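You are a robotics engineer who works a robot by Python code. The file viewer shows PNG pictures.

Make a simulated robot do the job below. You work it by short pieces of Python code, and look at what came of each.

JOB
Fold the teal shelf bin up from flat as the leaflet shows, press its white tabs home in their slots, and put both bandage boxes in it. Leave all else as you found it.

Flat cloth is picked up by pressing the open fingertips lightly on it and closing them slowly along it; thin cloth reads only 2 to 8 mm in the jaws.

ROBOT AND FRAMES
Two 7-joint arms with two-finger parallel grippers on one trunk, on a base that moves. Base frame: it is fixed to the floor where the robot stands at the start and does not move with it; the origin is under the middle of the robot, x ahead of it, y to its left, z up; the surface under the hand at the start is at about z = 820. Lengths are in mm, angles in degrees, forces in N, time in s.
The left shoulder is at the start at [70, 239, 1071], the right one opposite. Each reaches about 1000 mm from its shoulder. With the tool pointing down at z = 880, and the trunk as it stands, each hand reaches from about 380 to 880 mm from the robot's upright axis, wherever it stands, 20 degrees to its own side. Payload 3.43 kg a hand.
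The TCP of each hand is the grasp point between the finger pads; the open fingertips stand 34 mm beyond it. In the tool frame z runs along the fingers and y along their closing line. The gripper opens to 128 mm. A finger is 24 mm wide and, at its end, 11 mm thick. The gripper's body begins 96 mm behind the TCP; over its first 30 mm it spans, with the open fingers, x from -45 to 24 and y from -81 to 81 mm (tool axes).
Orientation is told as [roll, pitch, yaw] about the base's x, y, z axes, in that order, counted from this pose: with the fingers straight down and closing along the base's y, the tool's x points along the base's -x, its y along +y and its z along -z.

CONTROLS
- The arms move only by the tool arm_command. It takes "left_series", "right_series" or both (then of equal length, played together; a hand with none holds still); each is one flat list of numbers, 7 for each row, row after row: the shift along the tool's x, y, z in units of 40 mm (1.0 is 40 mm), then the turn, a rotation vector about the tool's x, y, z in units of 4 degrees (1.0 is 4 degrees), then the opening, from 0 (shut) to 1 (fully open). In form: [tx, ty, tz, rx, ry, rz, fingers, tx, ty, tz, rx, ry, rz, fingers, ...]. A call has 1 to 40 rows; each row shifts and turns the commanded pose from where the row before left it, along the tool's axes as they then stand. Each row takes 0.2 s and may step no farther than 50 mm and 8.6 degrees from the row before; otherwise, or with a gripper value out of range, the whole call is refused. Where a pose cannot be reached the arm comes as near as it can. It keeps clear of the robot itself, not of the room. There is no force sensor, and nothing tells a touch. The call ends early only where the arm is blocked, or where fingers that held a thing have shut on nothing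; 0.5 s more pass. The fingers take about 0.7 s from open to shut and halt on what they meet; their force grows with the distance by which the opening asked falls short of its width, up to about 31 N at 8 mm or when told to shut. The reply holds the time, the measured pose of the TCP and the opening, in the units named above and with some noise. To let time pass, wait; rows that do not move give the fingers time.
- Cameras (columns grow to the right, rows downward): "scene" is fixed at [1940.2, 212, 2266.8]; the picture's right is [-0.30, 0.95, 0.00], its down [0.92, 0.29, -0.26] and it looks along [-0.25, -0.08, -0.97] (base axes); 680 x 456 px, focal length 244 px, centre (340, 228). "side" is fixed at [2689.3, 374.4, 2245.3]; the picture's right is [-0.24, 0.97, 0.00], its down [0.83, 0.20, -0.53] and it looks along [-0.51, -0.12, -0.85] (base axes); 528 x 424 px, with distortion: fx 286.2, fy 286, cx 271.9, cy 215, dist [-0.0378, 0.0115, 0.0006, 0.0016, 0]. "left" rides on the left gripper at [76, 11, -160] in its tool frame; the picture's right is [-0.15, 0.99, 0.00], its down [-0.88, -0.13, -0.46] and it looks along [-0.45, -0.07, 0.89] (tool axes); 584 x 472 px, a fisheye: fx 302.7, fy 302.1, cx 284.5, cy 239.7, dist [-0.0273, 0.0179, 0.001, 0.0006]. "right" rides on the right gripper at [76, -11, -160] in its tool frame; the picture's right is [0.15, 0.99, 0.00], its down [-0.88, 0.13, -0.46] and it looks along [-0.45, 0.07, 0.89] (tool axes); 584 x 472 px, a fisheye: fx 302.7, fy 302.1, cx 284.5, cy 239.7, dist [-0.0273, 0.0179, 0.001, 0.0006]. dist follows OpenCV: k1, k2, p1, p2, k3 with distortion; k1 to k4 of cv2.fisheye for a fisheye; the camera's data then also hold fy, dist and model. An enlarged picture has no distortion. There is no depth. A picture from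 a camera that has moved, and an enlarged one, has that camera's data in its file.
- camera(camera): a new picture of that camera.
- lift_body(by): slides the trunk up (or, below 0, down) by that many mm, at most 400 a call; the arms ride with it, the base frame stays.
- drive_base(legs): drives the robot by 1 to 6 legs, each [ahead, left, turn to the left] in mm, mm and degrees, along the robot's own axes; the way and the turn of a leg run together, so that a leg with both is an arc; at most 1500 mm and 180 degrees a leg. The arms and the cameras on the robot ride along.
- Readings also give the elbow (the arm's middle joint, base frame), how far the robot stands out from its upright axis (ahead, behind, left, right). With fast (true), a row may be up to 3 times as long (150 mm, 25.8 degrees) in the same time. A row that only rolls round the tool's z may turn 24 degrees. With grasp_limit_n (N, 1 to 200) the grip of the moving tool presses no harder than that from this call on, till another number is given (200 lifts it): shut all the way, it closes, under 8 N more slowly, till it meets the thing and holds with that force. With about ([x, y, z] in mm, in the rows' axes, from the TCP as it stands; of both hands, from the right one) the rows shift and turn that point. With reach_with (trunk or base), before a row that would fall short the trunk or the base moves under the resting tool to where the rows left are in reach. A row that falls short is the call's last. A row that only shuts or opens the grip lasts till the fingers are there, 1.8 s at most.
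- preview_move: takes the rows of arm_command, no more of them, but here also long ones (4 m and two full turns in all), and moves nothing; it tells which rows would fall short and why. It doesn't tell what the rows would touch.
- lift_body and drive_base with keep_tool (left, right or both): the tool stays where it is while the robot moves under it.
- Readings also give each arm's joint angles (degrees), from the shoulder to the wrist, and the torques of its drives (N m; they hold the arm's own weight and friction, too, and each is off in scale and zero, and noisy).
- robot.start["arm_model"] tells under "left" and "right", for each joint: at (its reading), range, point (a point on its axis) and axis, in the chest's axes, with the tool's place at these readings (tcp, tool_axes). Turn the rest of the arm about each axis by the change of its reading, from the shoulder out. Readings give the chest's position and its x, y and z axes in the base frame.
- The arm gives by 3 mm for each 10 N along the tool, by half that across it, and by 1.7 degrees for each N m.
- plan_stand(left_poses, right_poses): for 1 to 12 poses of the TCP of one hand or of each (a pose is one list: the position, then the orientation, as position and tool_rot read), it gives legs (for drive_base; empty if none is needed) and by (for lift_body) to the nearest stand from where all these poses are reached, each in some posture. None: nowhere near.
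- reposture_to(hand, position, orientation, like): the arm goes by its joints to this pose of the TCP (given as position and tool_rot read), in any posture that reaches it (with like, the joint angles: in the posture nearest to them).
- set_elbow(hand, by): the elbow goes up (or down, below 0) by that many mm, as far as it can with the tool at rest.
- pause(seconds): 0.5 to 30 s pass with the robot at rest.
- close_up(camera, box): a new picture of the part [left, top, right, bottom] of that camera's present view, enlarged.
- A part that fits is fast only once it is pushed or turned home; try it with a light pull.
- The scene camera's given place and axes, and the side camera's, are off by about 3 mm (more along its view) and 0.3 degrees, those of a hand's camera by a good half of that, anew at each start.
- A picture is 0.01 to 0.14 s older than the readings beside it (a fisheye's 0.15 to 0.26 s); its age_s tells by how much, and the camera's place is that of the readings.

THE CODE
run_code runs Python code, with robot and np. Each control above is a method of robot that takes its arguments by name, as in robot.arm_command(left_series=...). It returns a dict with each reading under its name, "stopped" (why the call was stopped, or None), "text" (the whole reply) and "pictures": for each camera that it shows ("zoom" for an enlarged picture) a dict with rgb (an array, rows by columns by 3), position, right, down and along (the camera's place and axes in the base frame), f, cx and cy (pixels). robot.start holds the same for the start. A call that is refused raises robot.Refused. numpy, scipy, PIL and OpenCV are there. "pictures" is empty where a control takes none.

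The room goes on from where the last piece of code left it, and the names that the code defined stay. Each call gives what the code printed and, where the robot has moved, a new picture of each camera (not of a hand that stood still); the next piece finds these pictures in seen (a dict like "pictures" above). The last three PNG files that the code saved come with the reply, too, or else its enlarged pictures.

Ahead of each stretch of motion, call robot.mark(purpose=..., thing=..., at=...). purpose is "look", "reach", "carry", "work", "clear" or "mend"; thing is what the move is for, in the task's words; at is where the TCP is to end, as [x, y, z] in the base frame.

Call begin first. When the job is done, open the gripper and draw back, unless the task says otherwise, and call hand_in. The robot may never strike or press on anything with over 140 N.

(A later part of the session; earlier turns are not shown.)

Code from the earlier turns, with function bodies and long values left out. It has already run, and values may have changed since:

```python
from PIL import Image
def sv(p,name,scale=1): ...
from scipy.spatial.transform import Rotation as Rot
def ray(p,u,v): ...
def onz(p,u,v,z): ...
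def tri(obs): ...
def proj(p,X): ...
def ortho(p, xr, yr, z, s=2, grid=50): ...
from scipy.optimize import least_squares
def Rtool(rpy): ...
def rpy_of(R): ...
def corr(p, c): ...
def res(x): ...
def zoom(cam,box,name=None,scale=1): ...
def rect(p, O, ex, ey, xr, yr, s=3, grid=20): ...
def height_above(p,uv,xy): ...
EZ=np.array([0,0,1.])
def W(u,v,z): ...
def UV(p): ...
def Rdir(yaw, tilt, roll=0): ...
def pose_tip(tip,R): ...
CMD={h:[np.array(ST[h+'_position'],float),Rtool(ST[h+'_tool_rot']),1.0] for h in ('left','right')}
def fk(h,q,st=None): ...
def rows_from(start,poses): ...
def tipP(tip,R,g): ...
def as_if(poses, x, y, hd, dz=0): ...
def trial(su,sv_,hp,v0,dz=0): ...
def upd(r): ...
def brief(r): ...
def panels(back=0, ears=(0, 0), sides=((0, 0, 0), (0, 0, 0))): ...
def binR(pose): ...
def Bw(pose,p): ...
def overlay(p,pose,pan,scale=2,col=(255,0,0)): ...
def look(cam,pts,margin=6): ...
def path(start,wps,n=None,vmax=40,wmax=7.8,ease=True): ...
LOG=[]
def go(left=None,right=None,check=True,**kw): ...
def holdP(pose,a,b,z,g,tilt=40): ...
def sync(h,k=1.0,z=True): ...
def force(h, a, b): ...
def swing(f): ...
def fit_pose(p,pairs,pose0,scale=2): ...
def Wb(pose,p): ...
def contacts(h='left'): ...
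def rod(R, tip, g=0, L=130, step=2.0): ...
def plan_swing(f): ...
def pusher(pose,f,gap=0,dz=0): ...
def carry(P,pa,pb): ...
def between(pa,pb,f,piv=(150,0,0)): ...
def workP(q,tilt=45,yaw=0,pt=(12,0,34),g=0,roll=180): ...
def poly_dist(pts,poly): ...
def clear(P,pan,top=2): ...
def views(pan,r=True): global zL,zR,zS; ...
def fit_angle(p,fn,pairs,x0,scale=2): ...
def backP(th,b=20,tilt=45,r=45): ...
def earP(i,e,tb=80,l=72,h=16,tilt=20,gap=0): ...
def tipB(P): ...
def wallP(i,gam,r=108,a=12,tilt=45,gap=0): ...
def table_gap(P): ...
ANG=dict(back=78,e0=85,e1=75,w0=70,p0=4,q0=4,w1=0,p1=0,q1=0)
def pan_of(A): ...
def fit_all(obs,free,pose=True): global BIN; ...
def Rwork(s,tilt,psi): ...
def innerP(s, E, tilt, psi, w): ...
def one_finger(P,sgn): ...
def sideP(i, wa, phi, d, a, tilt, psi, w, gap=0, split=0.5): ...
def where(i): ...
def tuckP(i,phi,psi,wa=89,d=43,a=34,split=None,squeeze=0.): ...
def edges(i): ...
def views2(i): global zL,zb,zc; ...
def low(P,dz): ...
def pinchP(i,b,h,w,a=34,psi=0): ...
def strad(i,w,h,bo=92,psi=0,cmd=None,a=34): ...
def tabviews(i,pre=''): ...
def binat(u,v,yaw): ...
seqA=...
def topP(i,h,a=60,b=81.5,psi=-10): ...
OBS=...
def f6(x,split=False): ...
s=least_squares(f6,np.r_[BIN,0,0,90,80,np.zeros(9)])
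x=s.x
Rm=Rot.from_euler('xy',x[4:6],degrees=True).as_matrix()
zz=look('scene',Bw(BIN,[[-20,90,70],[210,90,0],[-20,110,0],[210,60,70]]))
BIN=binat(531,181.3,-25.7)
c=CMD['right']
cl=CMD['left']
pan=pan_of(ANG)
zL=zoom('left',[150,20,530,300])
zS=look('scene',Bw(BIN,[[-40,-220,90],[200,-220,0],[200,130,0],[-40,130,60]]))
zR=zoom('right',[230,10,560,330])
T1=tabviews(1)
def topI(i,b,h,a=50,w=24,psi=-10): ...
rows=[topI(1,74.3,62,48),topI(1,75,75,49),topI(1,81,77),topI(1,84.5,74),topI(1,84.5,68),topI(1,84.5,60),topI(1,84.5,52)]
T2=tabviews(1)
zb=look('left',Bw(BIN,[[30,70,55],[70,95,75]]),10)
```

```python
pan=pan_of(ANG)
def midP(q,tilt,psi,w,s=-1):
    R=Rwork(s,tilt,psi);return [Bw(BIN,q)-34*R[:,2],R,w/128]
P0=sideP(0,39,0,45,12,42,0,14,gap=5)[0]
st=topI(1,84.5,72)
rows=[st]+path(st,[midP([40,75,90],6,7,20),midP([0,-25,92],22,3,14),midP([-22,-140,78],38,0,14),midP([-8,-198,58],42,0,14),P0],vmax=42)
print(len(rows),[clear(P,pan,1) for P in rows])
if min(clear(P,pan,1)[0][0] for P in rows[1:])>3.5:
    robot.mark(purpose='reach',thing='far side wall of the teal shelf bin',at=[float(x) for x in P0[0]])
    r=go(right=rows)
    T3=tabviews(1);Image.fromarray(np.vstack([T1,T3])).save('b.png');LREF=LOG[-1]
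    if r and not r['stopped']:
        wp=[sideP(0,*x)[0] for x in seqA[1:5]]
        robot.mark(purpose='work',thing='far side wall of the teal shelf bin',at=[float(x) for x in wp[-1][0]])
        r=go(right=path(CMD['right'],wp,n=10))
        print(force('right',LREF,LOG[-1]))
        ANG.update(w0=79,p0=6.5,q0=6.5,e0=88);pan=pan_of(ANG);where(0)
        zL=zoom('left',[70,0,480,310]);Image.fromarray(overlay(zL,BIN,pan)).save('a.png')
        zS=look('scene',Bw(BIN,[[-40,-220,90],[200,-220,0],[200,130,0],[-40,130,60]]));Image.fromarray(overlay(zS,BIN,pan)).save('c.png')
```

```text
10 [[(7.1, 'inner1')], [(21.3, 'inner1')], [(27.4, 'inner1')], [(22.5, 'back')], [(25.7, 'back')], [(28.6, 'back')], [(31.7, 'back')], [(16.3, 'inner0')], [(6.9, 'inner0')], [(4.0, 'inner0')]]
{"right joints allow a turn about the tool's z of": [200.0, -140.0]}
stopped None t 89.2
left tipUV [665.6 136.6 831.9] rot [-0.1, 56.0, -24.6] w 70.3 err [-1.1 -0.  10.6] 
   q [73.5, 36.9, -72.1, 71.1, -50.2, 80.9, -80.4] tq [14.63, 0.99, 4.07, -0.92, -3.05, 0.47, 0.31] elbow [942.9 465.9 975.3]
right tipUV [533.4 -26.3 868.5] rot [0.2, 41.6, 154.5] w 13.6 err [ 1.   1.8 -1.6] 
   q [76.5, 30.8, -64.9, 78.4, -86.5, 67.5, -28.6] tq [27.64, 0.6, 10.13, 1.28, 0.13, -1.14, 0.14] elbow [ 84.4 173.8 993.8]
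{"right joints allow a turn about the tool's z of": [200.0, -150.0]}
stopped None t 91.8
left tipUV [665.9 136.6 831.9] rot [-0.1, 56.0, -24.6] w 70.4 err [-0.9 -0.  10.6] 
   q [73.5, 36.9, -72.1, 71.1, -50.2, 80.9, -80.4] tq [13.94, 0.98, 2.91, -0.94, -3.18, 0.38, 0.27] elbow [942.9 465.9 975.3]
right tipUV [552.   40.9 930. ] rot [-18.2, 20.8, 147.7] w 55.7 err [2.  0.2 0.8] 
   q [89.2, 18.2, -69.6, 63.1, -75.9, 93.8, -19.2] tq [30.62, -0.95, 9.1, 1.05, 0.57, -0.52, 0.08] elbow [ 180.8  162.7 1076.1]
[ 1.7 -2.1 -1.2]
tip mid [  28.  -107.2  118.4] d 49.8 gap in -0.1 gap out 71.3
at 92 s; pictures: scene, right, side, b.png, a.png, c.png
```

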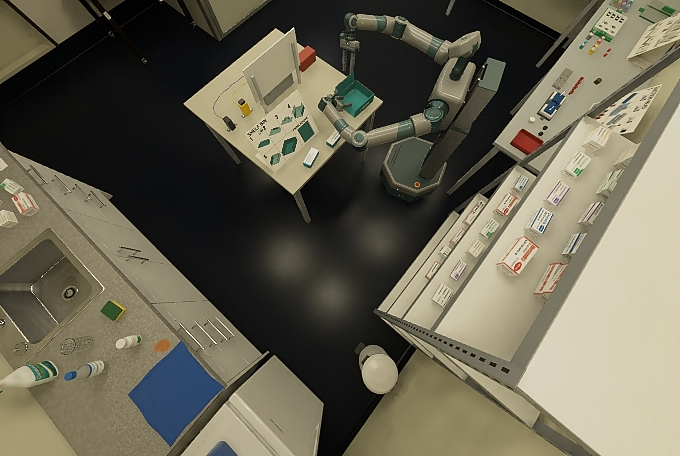

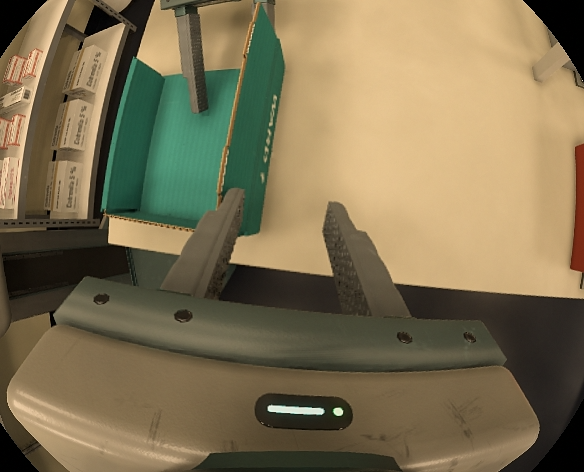

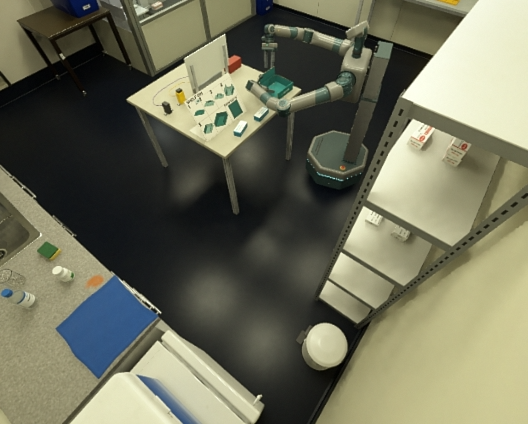

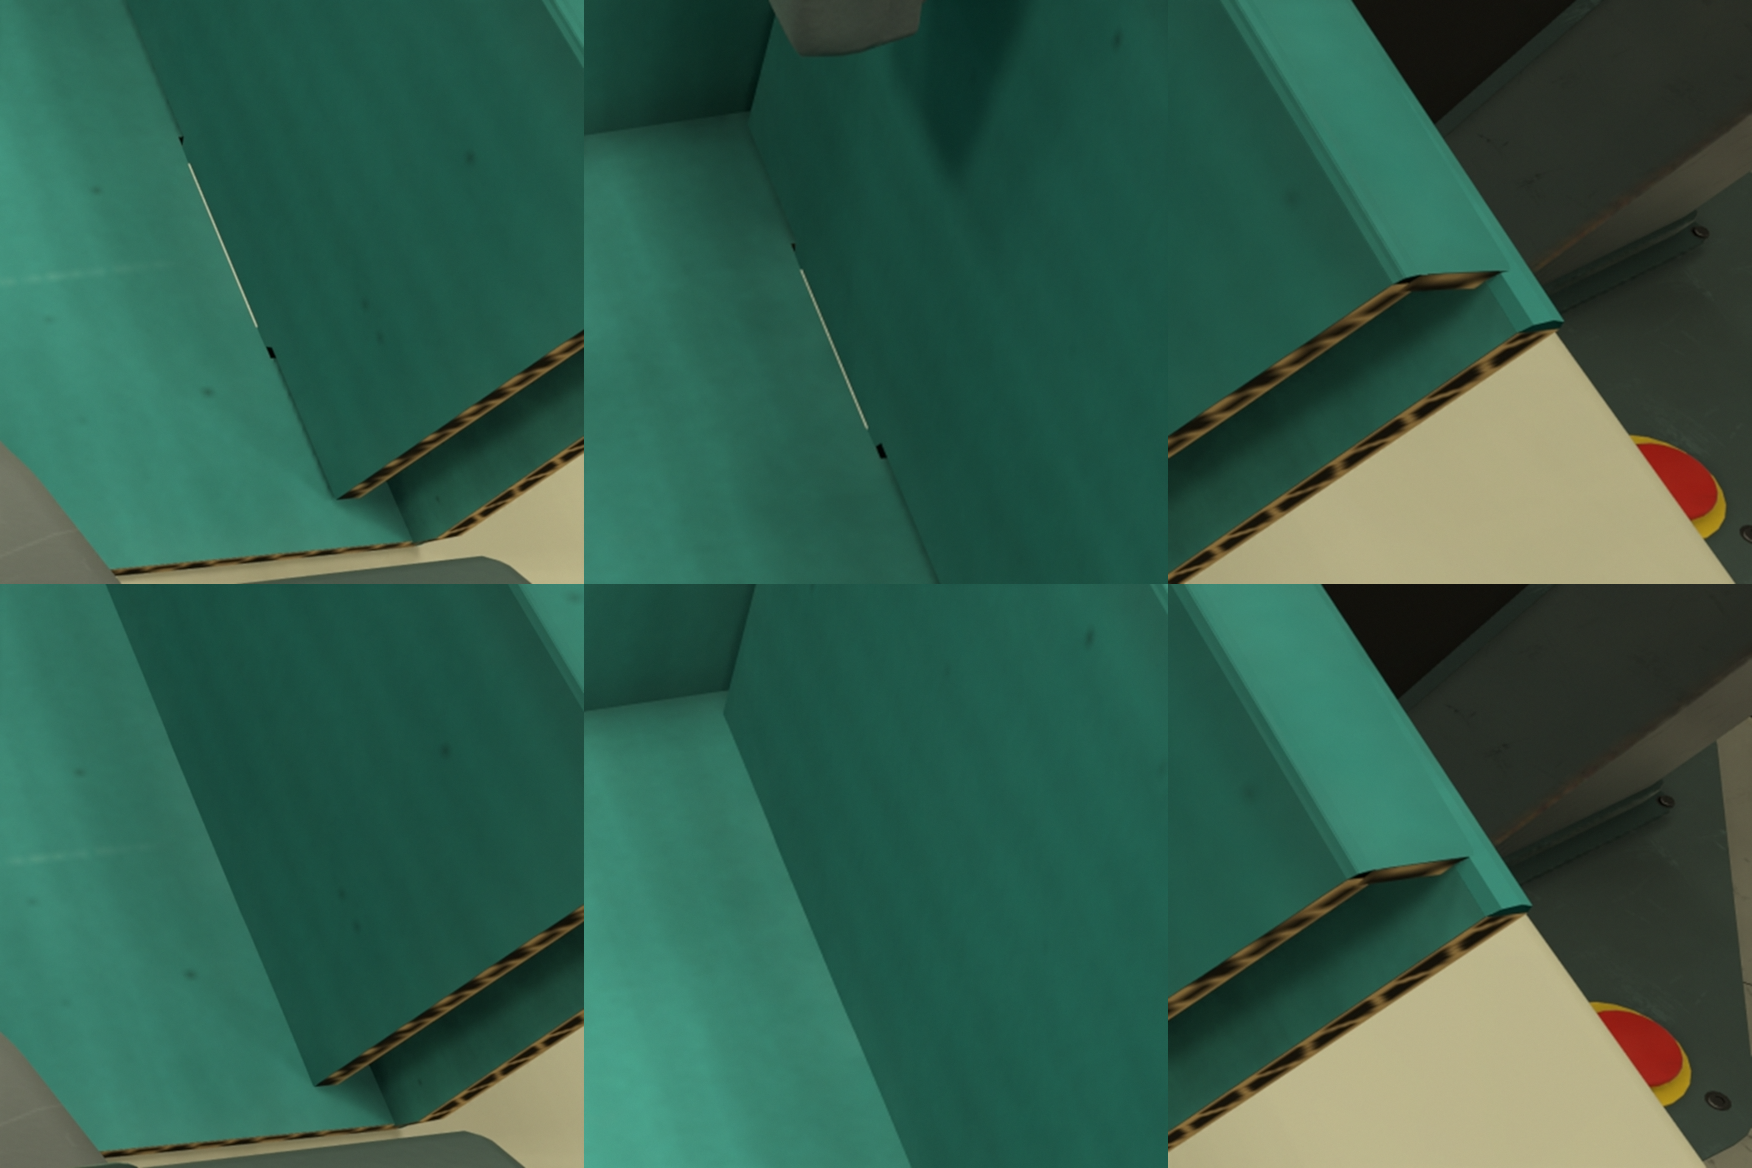

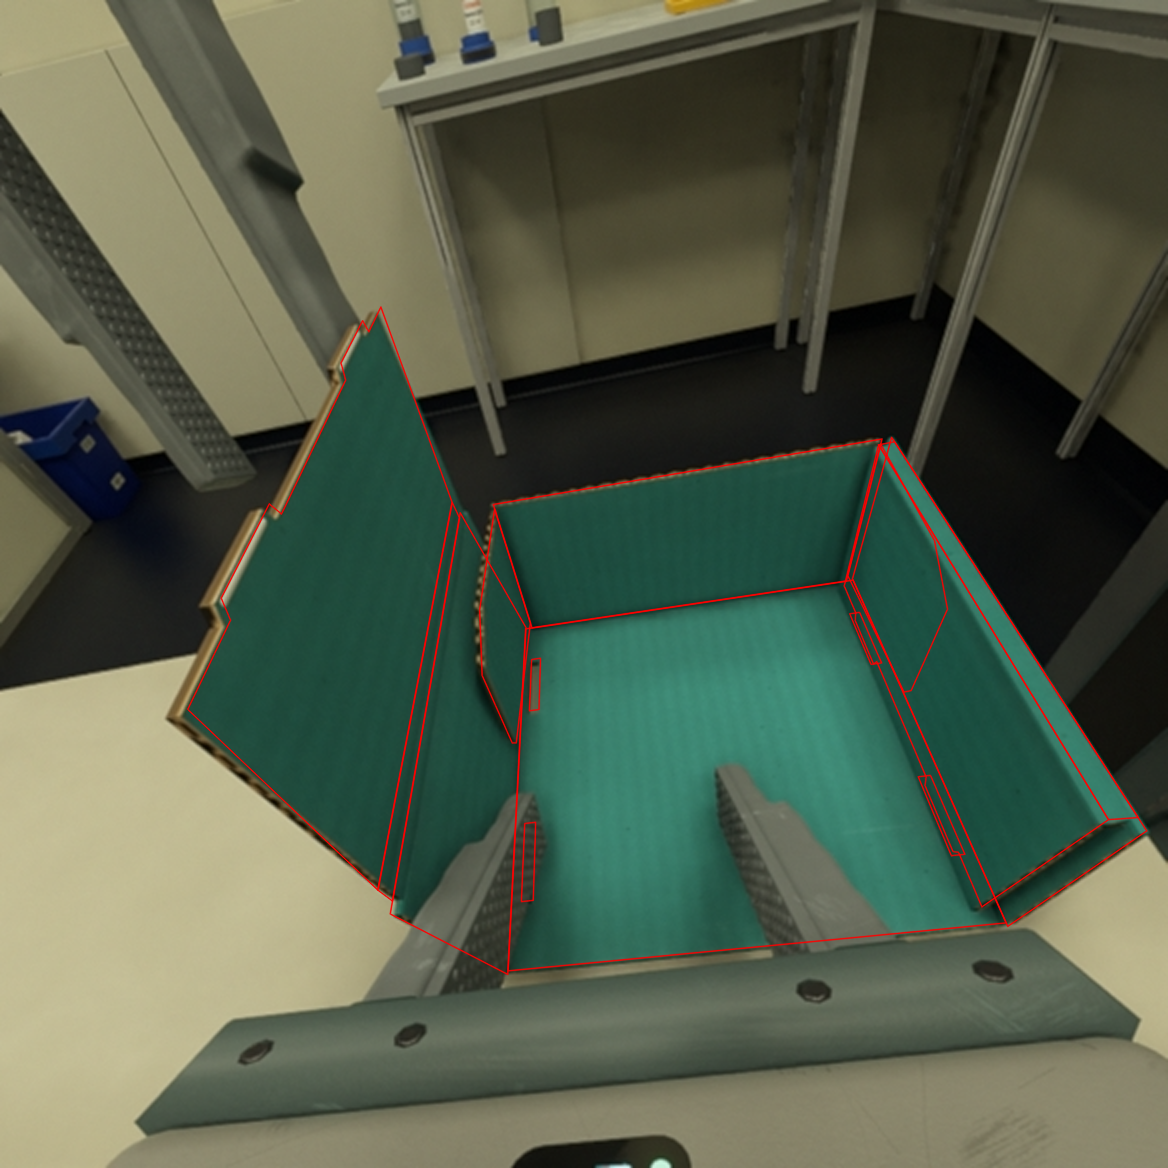

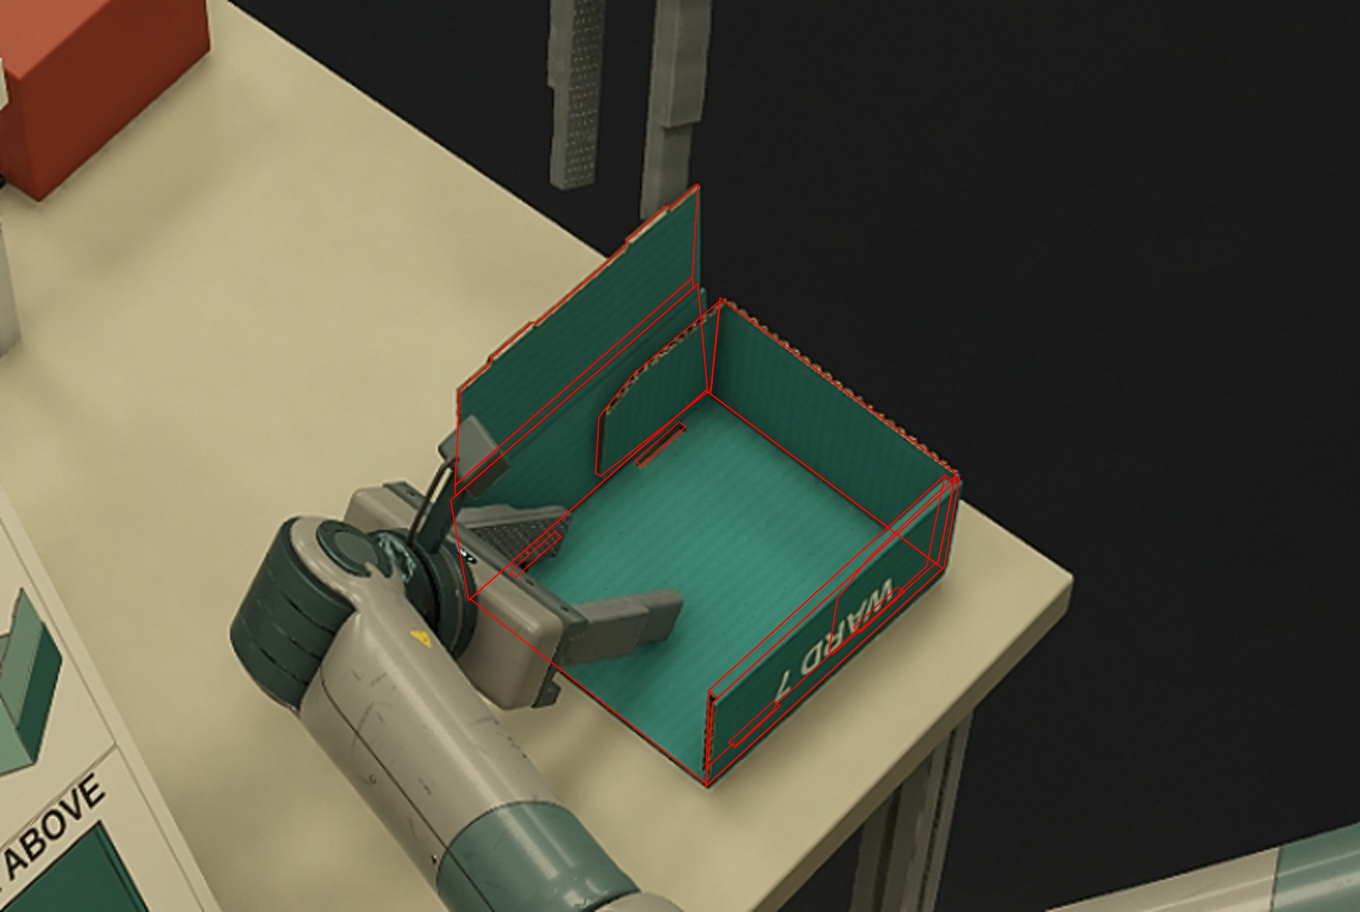

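```python
a_=look('right',Bw(BIN,[[20,75,0],[195,90,0],[100,80,30]]),6);b_=look('right',Bw(BIN,[[120,75,0],[196,90,0],[196,80,20]]),6);c_=look('right',Bw(BIN,[[0,75,0],[75,90,0],[0,80,20]]),6)
Image.fromarray(np.hstack([a_['rgb'],b_['rgb'],c_['rgb']])).save('a.png')
t3=look('left',Bw(BIN,[[160,79,1],[170,82,1]]),10);t4=look('left',Bw(BIN,[[185,79,1],[195,88,1]]),6);t5=look('left',Bw(BIN,[[0,70,0],[30,88,0],[0,88,20]]),6)
Image.fromarray(np.hstack([t3['rgb'],t4['rgb'],t5['rgb']])).save('b.png')
zz=zoom('scene',[272,122,312,166]);sv(zz,'c.png',2)
```

```text
at 92 s; pictures: a.png, b.png, c.png
```

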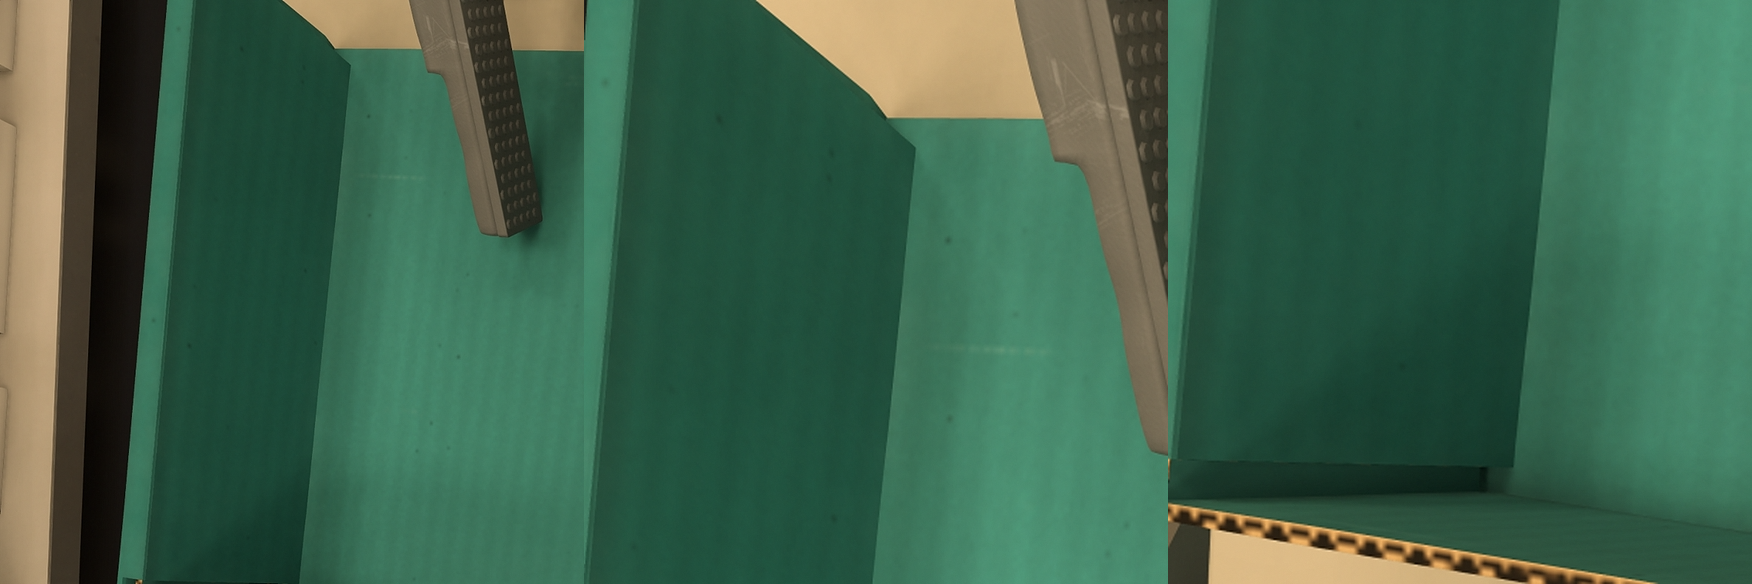

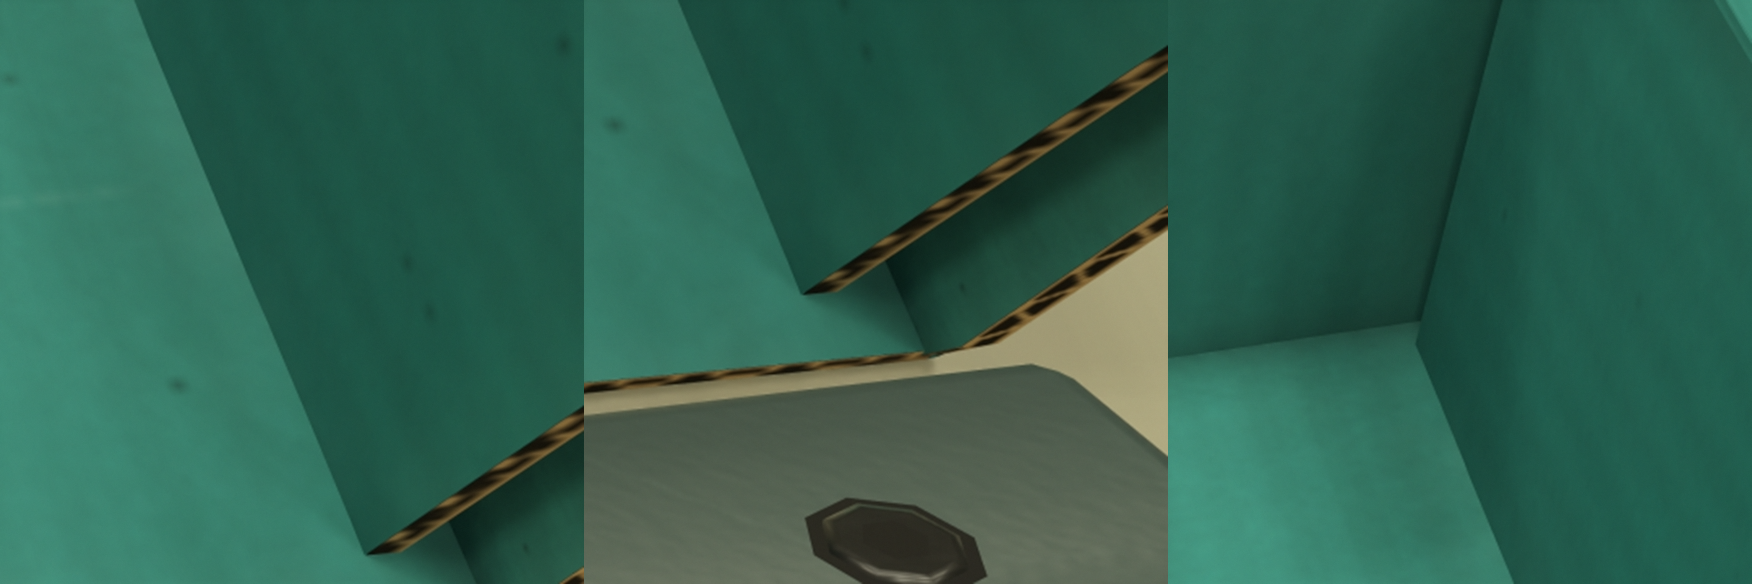

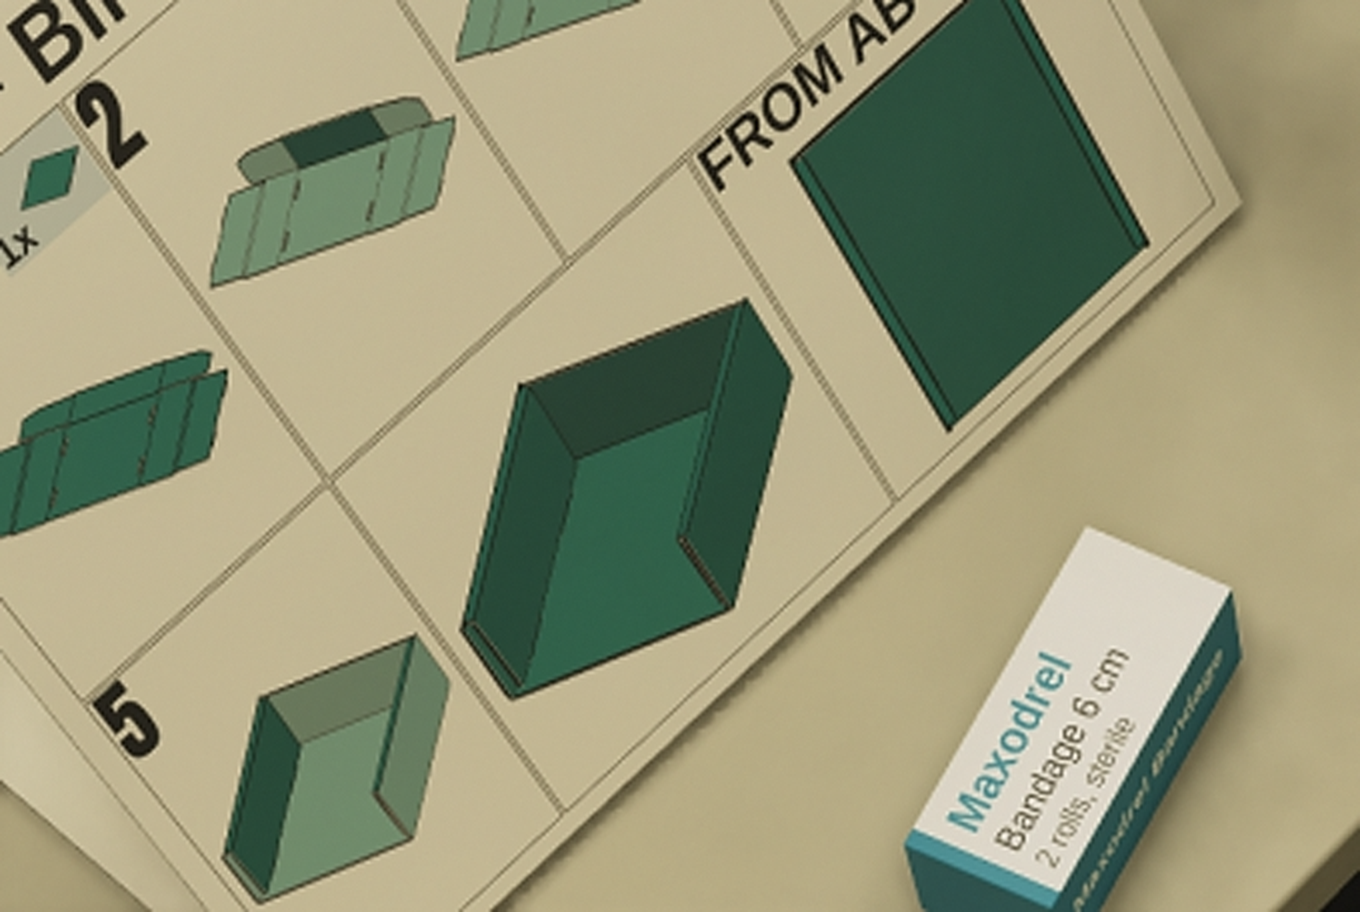

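```python
wp=[sideP(0,*x)[0] for x in seqA[5:]]
robot.mark(purpose='work',thing='inner panel of the far side wall',at=[float(x) for x in wp[-1][0]])
r=go(right=path(CMD['right'],wp,n=10))
print(force('right',LREF,LOG[-1]))
ANG.update(w0=88,p0=42,q0=42,e0=90);where(0);edges(0);views2(0)
print([Wb(BIN,c) for c in contacts()])
```

```text
{"right joints allow a turn about the tool's z of": [190.0, -160.0]}
stopped None t 94.6
left tipUV [666.  138.6 831.6] rot [0.0, 56.4, -24.5] w 69.9 err [-0.8  1.9 10.3] 
   q [73.2, 36.9, -72.0, 71.0, -49.9, 80.8, -80.5] tq [15.1, 0.56, 4.0, -1.22, -3.29, -0.2, 0.2] elbow [942.9 465.9 975.3]
right tipUV [562.  107.4 891.1] rot [-16.4, -0.5, 154.7] w 55.9 err [1.7 0.5 2.5] 
   q [93.9, 8.5, -83.3, 62.0, -74.2, 102.8, -13.8] tq [28.22, -0.87, 8.7, 0.12, 0.16, -0.84, 0.16] elbow [ 255.8  176.6 1104.7]
[ 1.  -0.4  0.9]
tip mid [ 34.5 -40.2  79.2] d 47.4 gap in 2.3 gap out 6.9
outer pad edge [ 34.8 -99.1  61.9] inner pad edge [ 34.5 -45.5  77.7]
[array([144.5, -76.2,   0.3]), array([142.8,   4.7,   0.3])]
at 95 s; pictures: scene, right, side, a.png, b.png, c.png
```

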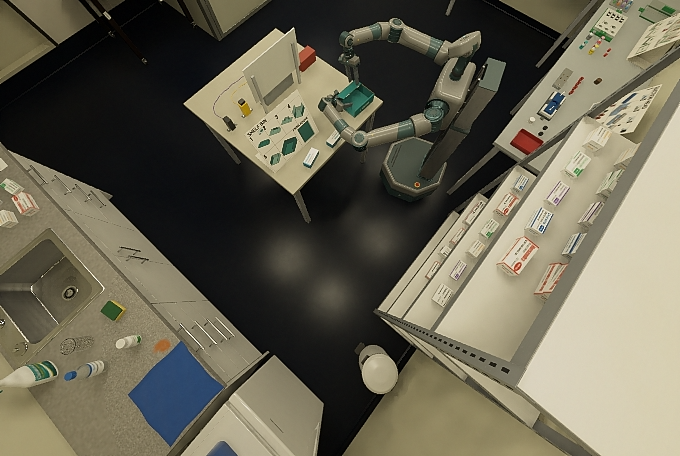

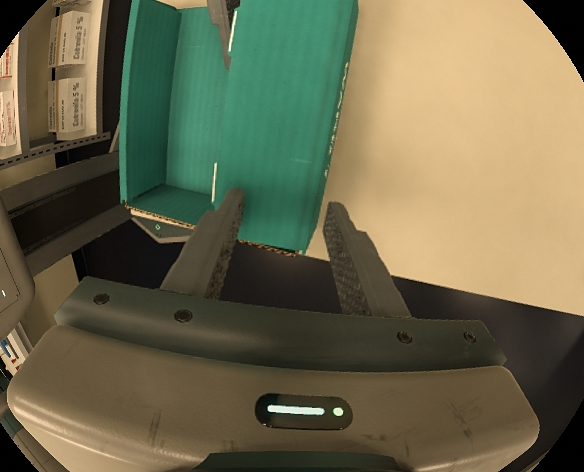

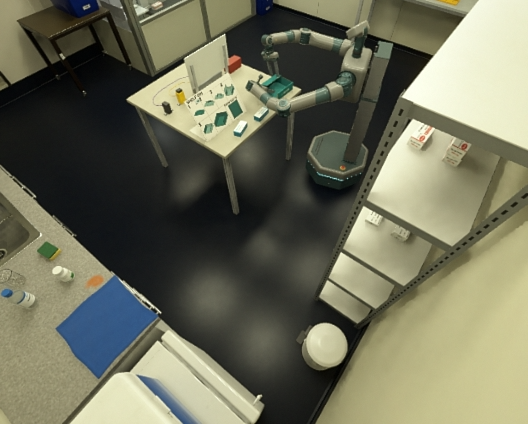

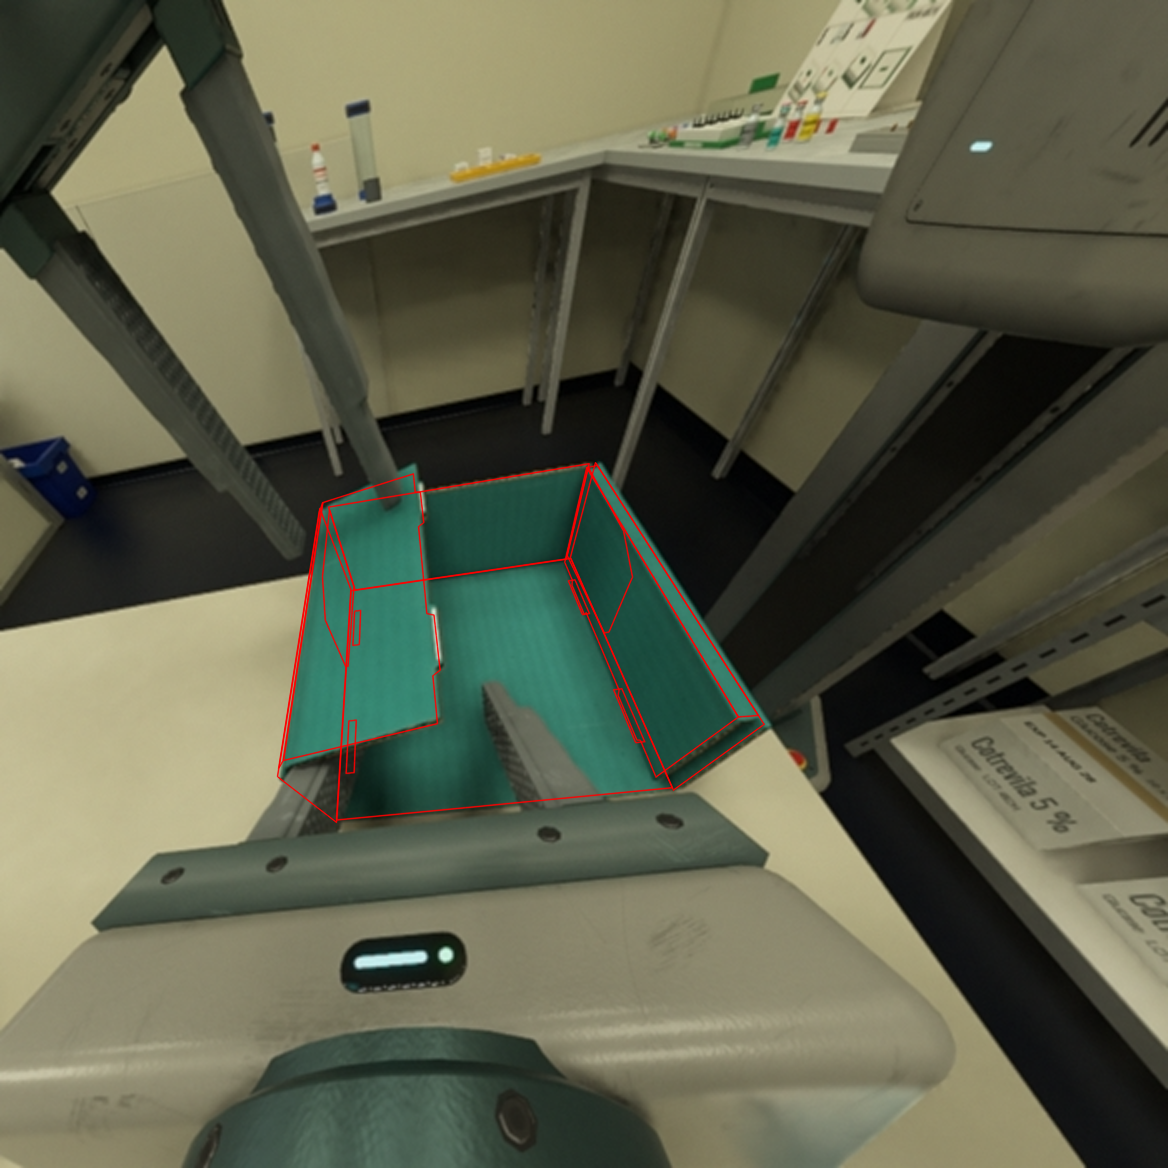

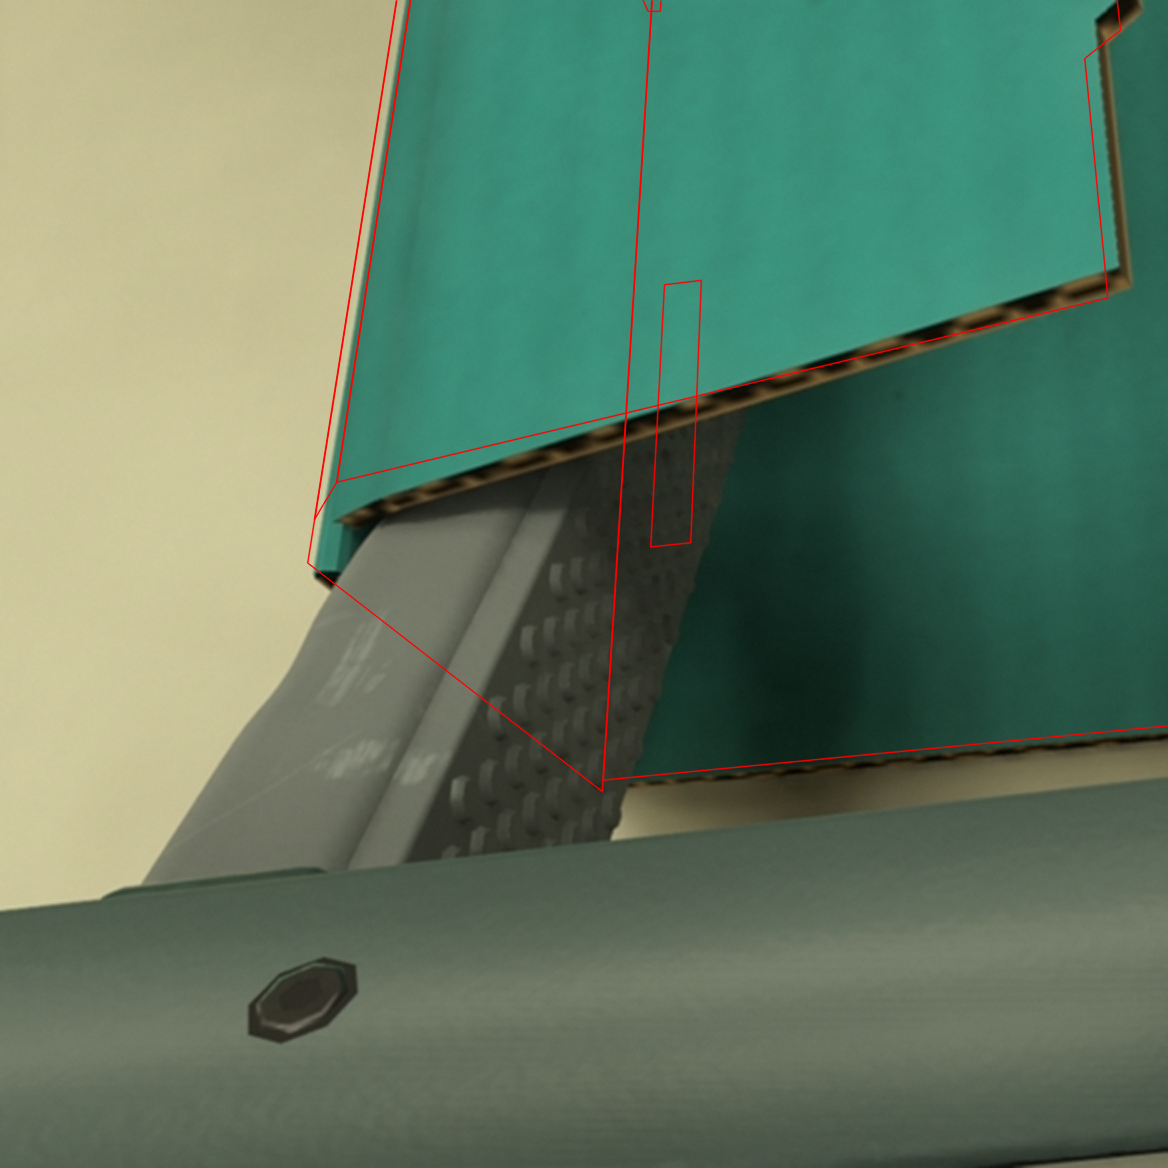

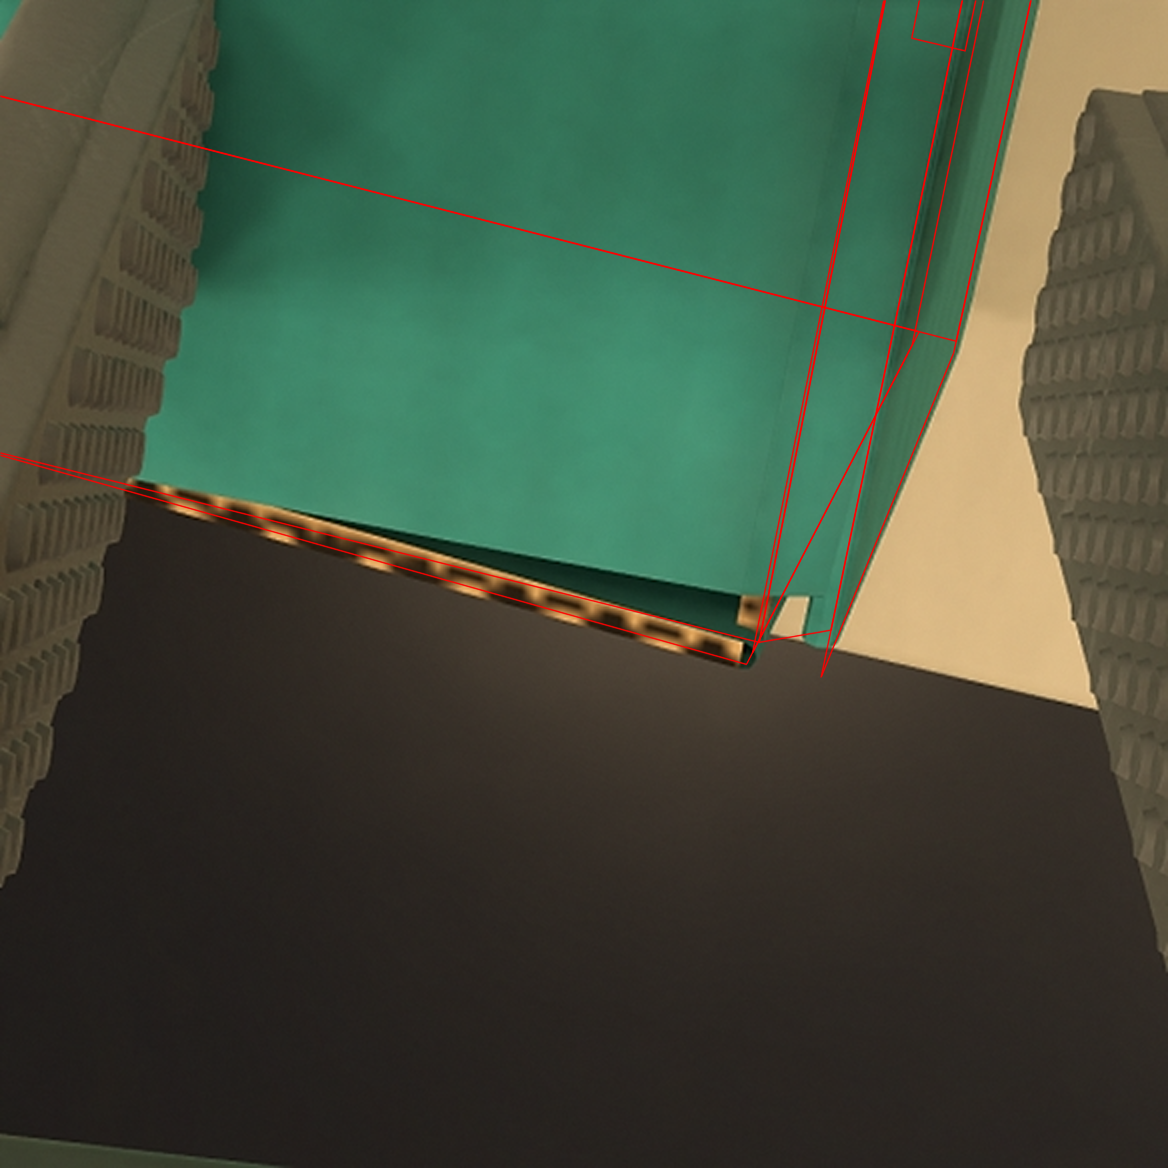

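```python
dy=-24.5-BIN[3]
def hP(a,b,z,w,dy=0):
    R=Rdir(BIN[3]+dy-180,55,180);c=Bw(BIN,[a,b,0]);c[2]=z;return [c-R@np.array([-12,0,34.]),R,w/128]
print(Wb(BIN,CMD['left'][0]+CMD['left'][1]@np.array([-12,0,34.])))
rows=[hP(145,-36.5,821,70,dy),hP(146,-32,824.5,64,dy),hP(150,-12,826,54,dy*.7),hP(154,14,827,44,dy*.3),hP(155,28,827,44),hP(155,30,824,44),hP(155,30,818,44),hP(155,30,812,44)]
robot.mark(purpose='work',thing='floor of the teal shelf bin (hold it down)',at=[float(x) for x in rows[-1][0]])
r=go(left=rows)
print(force('right',LREF,LOG[-1]));where(0);edges(0)
ANG.update(w0=89,p0=48,q0=32);views2(0)
print([Wb(BIN,c) for c in contacts()])
```

```text
[144.7 -37.6  -9.8]
{"left joints allow a turn about the tool's z of": [100.0, -290.0]}
stopped None t 96.5
left tipUV [679.5 205.6 833.3] rot [-0.4, 55.5, -26.2] w 44.4 err [-0.9  1.8 11.5] 
   q [70.6, 46.0, -70.9, 85.0, -50.2, 78.4, -77.9] tq [14.0, 1.58, 6.25, -1.2, -2.43, 0.32, 0.16] elbow [982.  525.  976.7]
right tipUV [564.5 109.2 893.2] rot [-16.2, -0.1, 154.6] w 56.5 err [4.3 2.4 4.5] 
   q [93.9, 8.7, -83.2, 62.5, -74.2, 102.5, -13.5] tq [27.62, 0.03, 7.81, 0.0, -0.18, -0.05, 0.04] elbow [ 255.1  174.  1104.3]
[ 4.  -0.3  1.8]
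tip mid [ 37.  -37.9  81.3] d 49.9 gap in 4.1 gap out 5.4
outer pad edge [ 37.3 -97.5  64. ] inner pad edge [ 37.  -43.2  79.7]
[array([153.8,   4. ,   2.3]), array([154. ,  59.4,   2. ])]
at 96 s; pictures: scene, left, side, a.png, b.png, c.png
```

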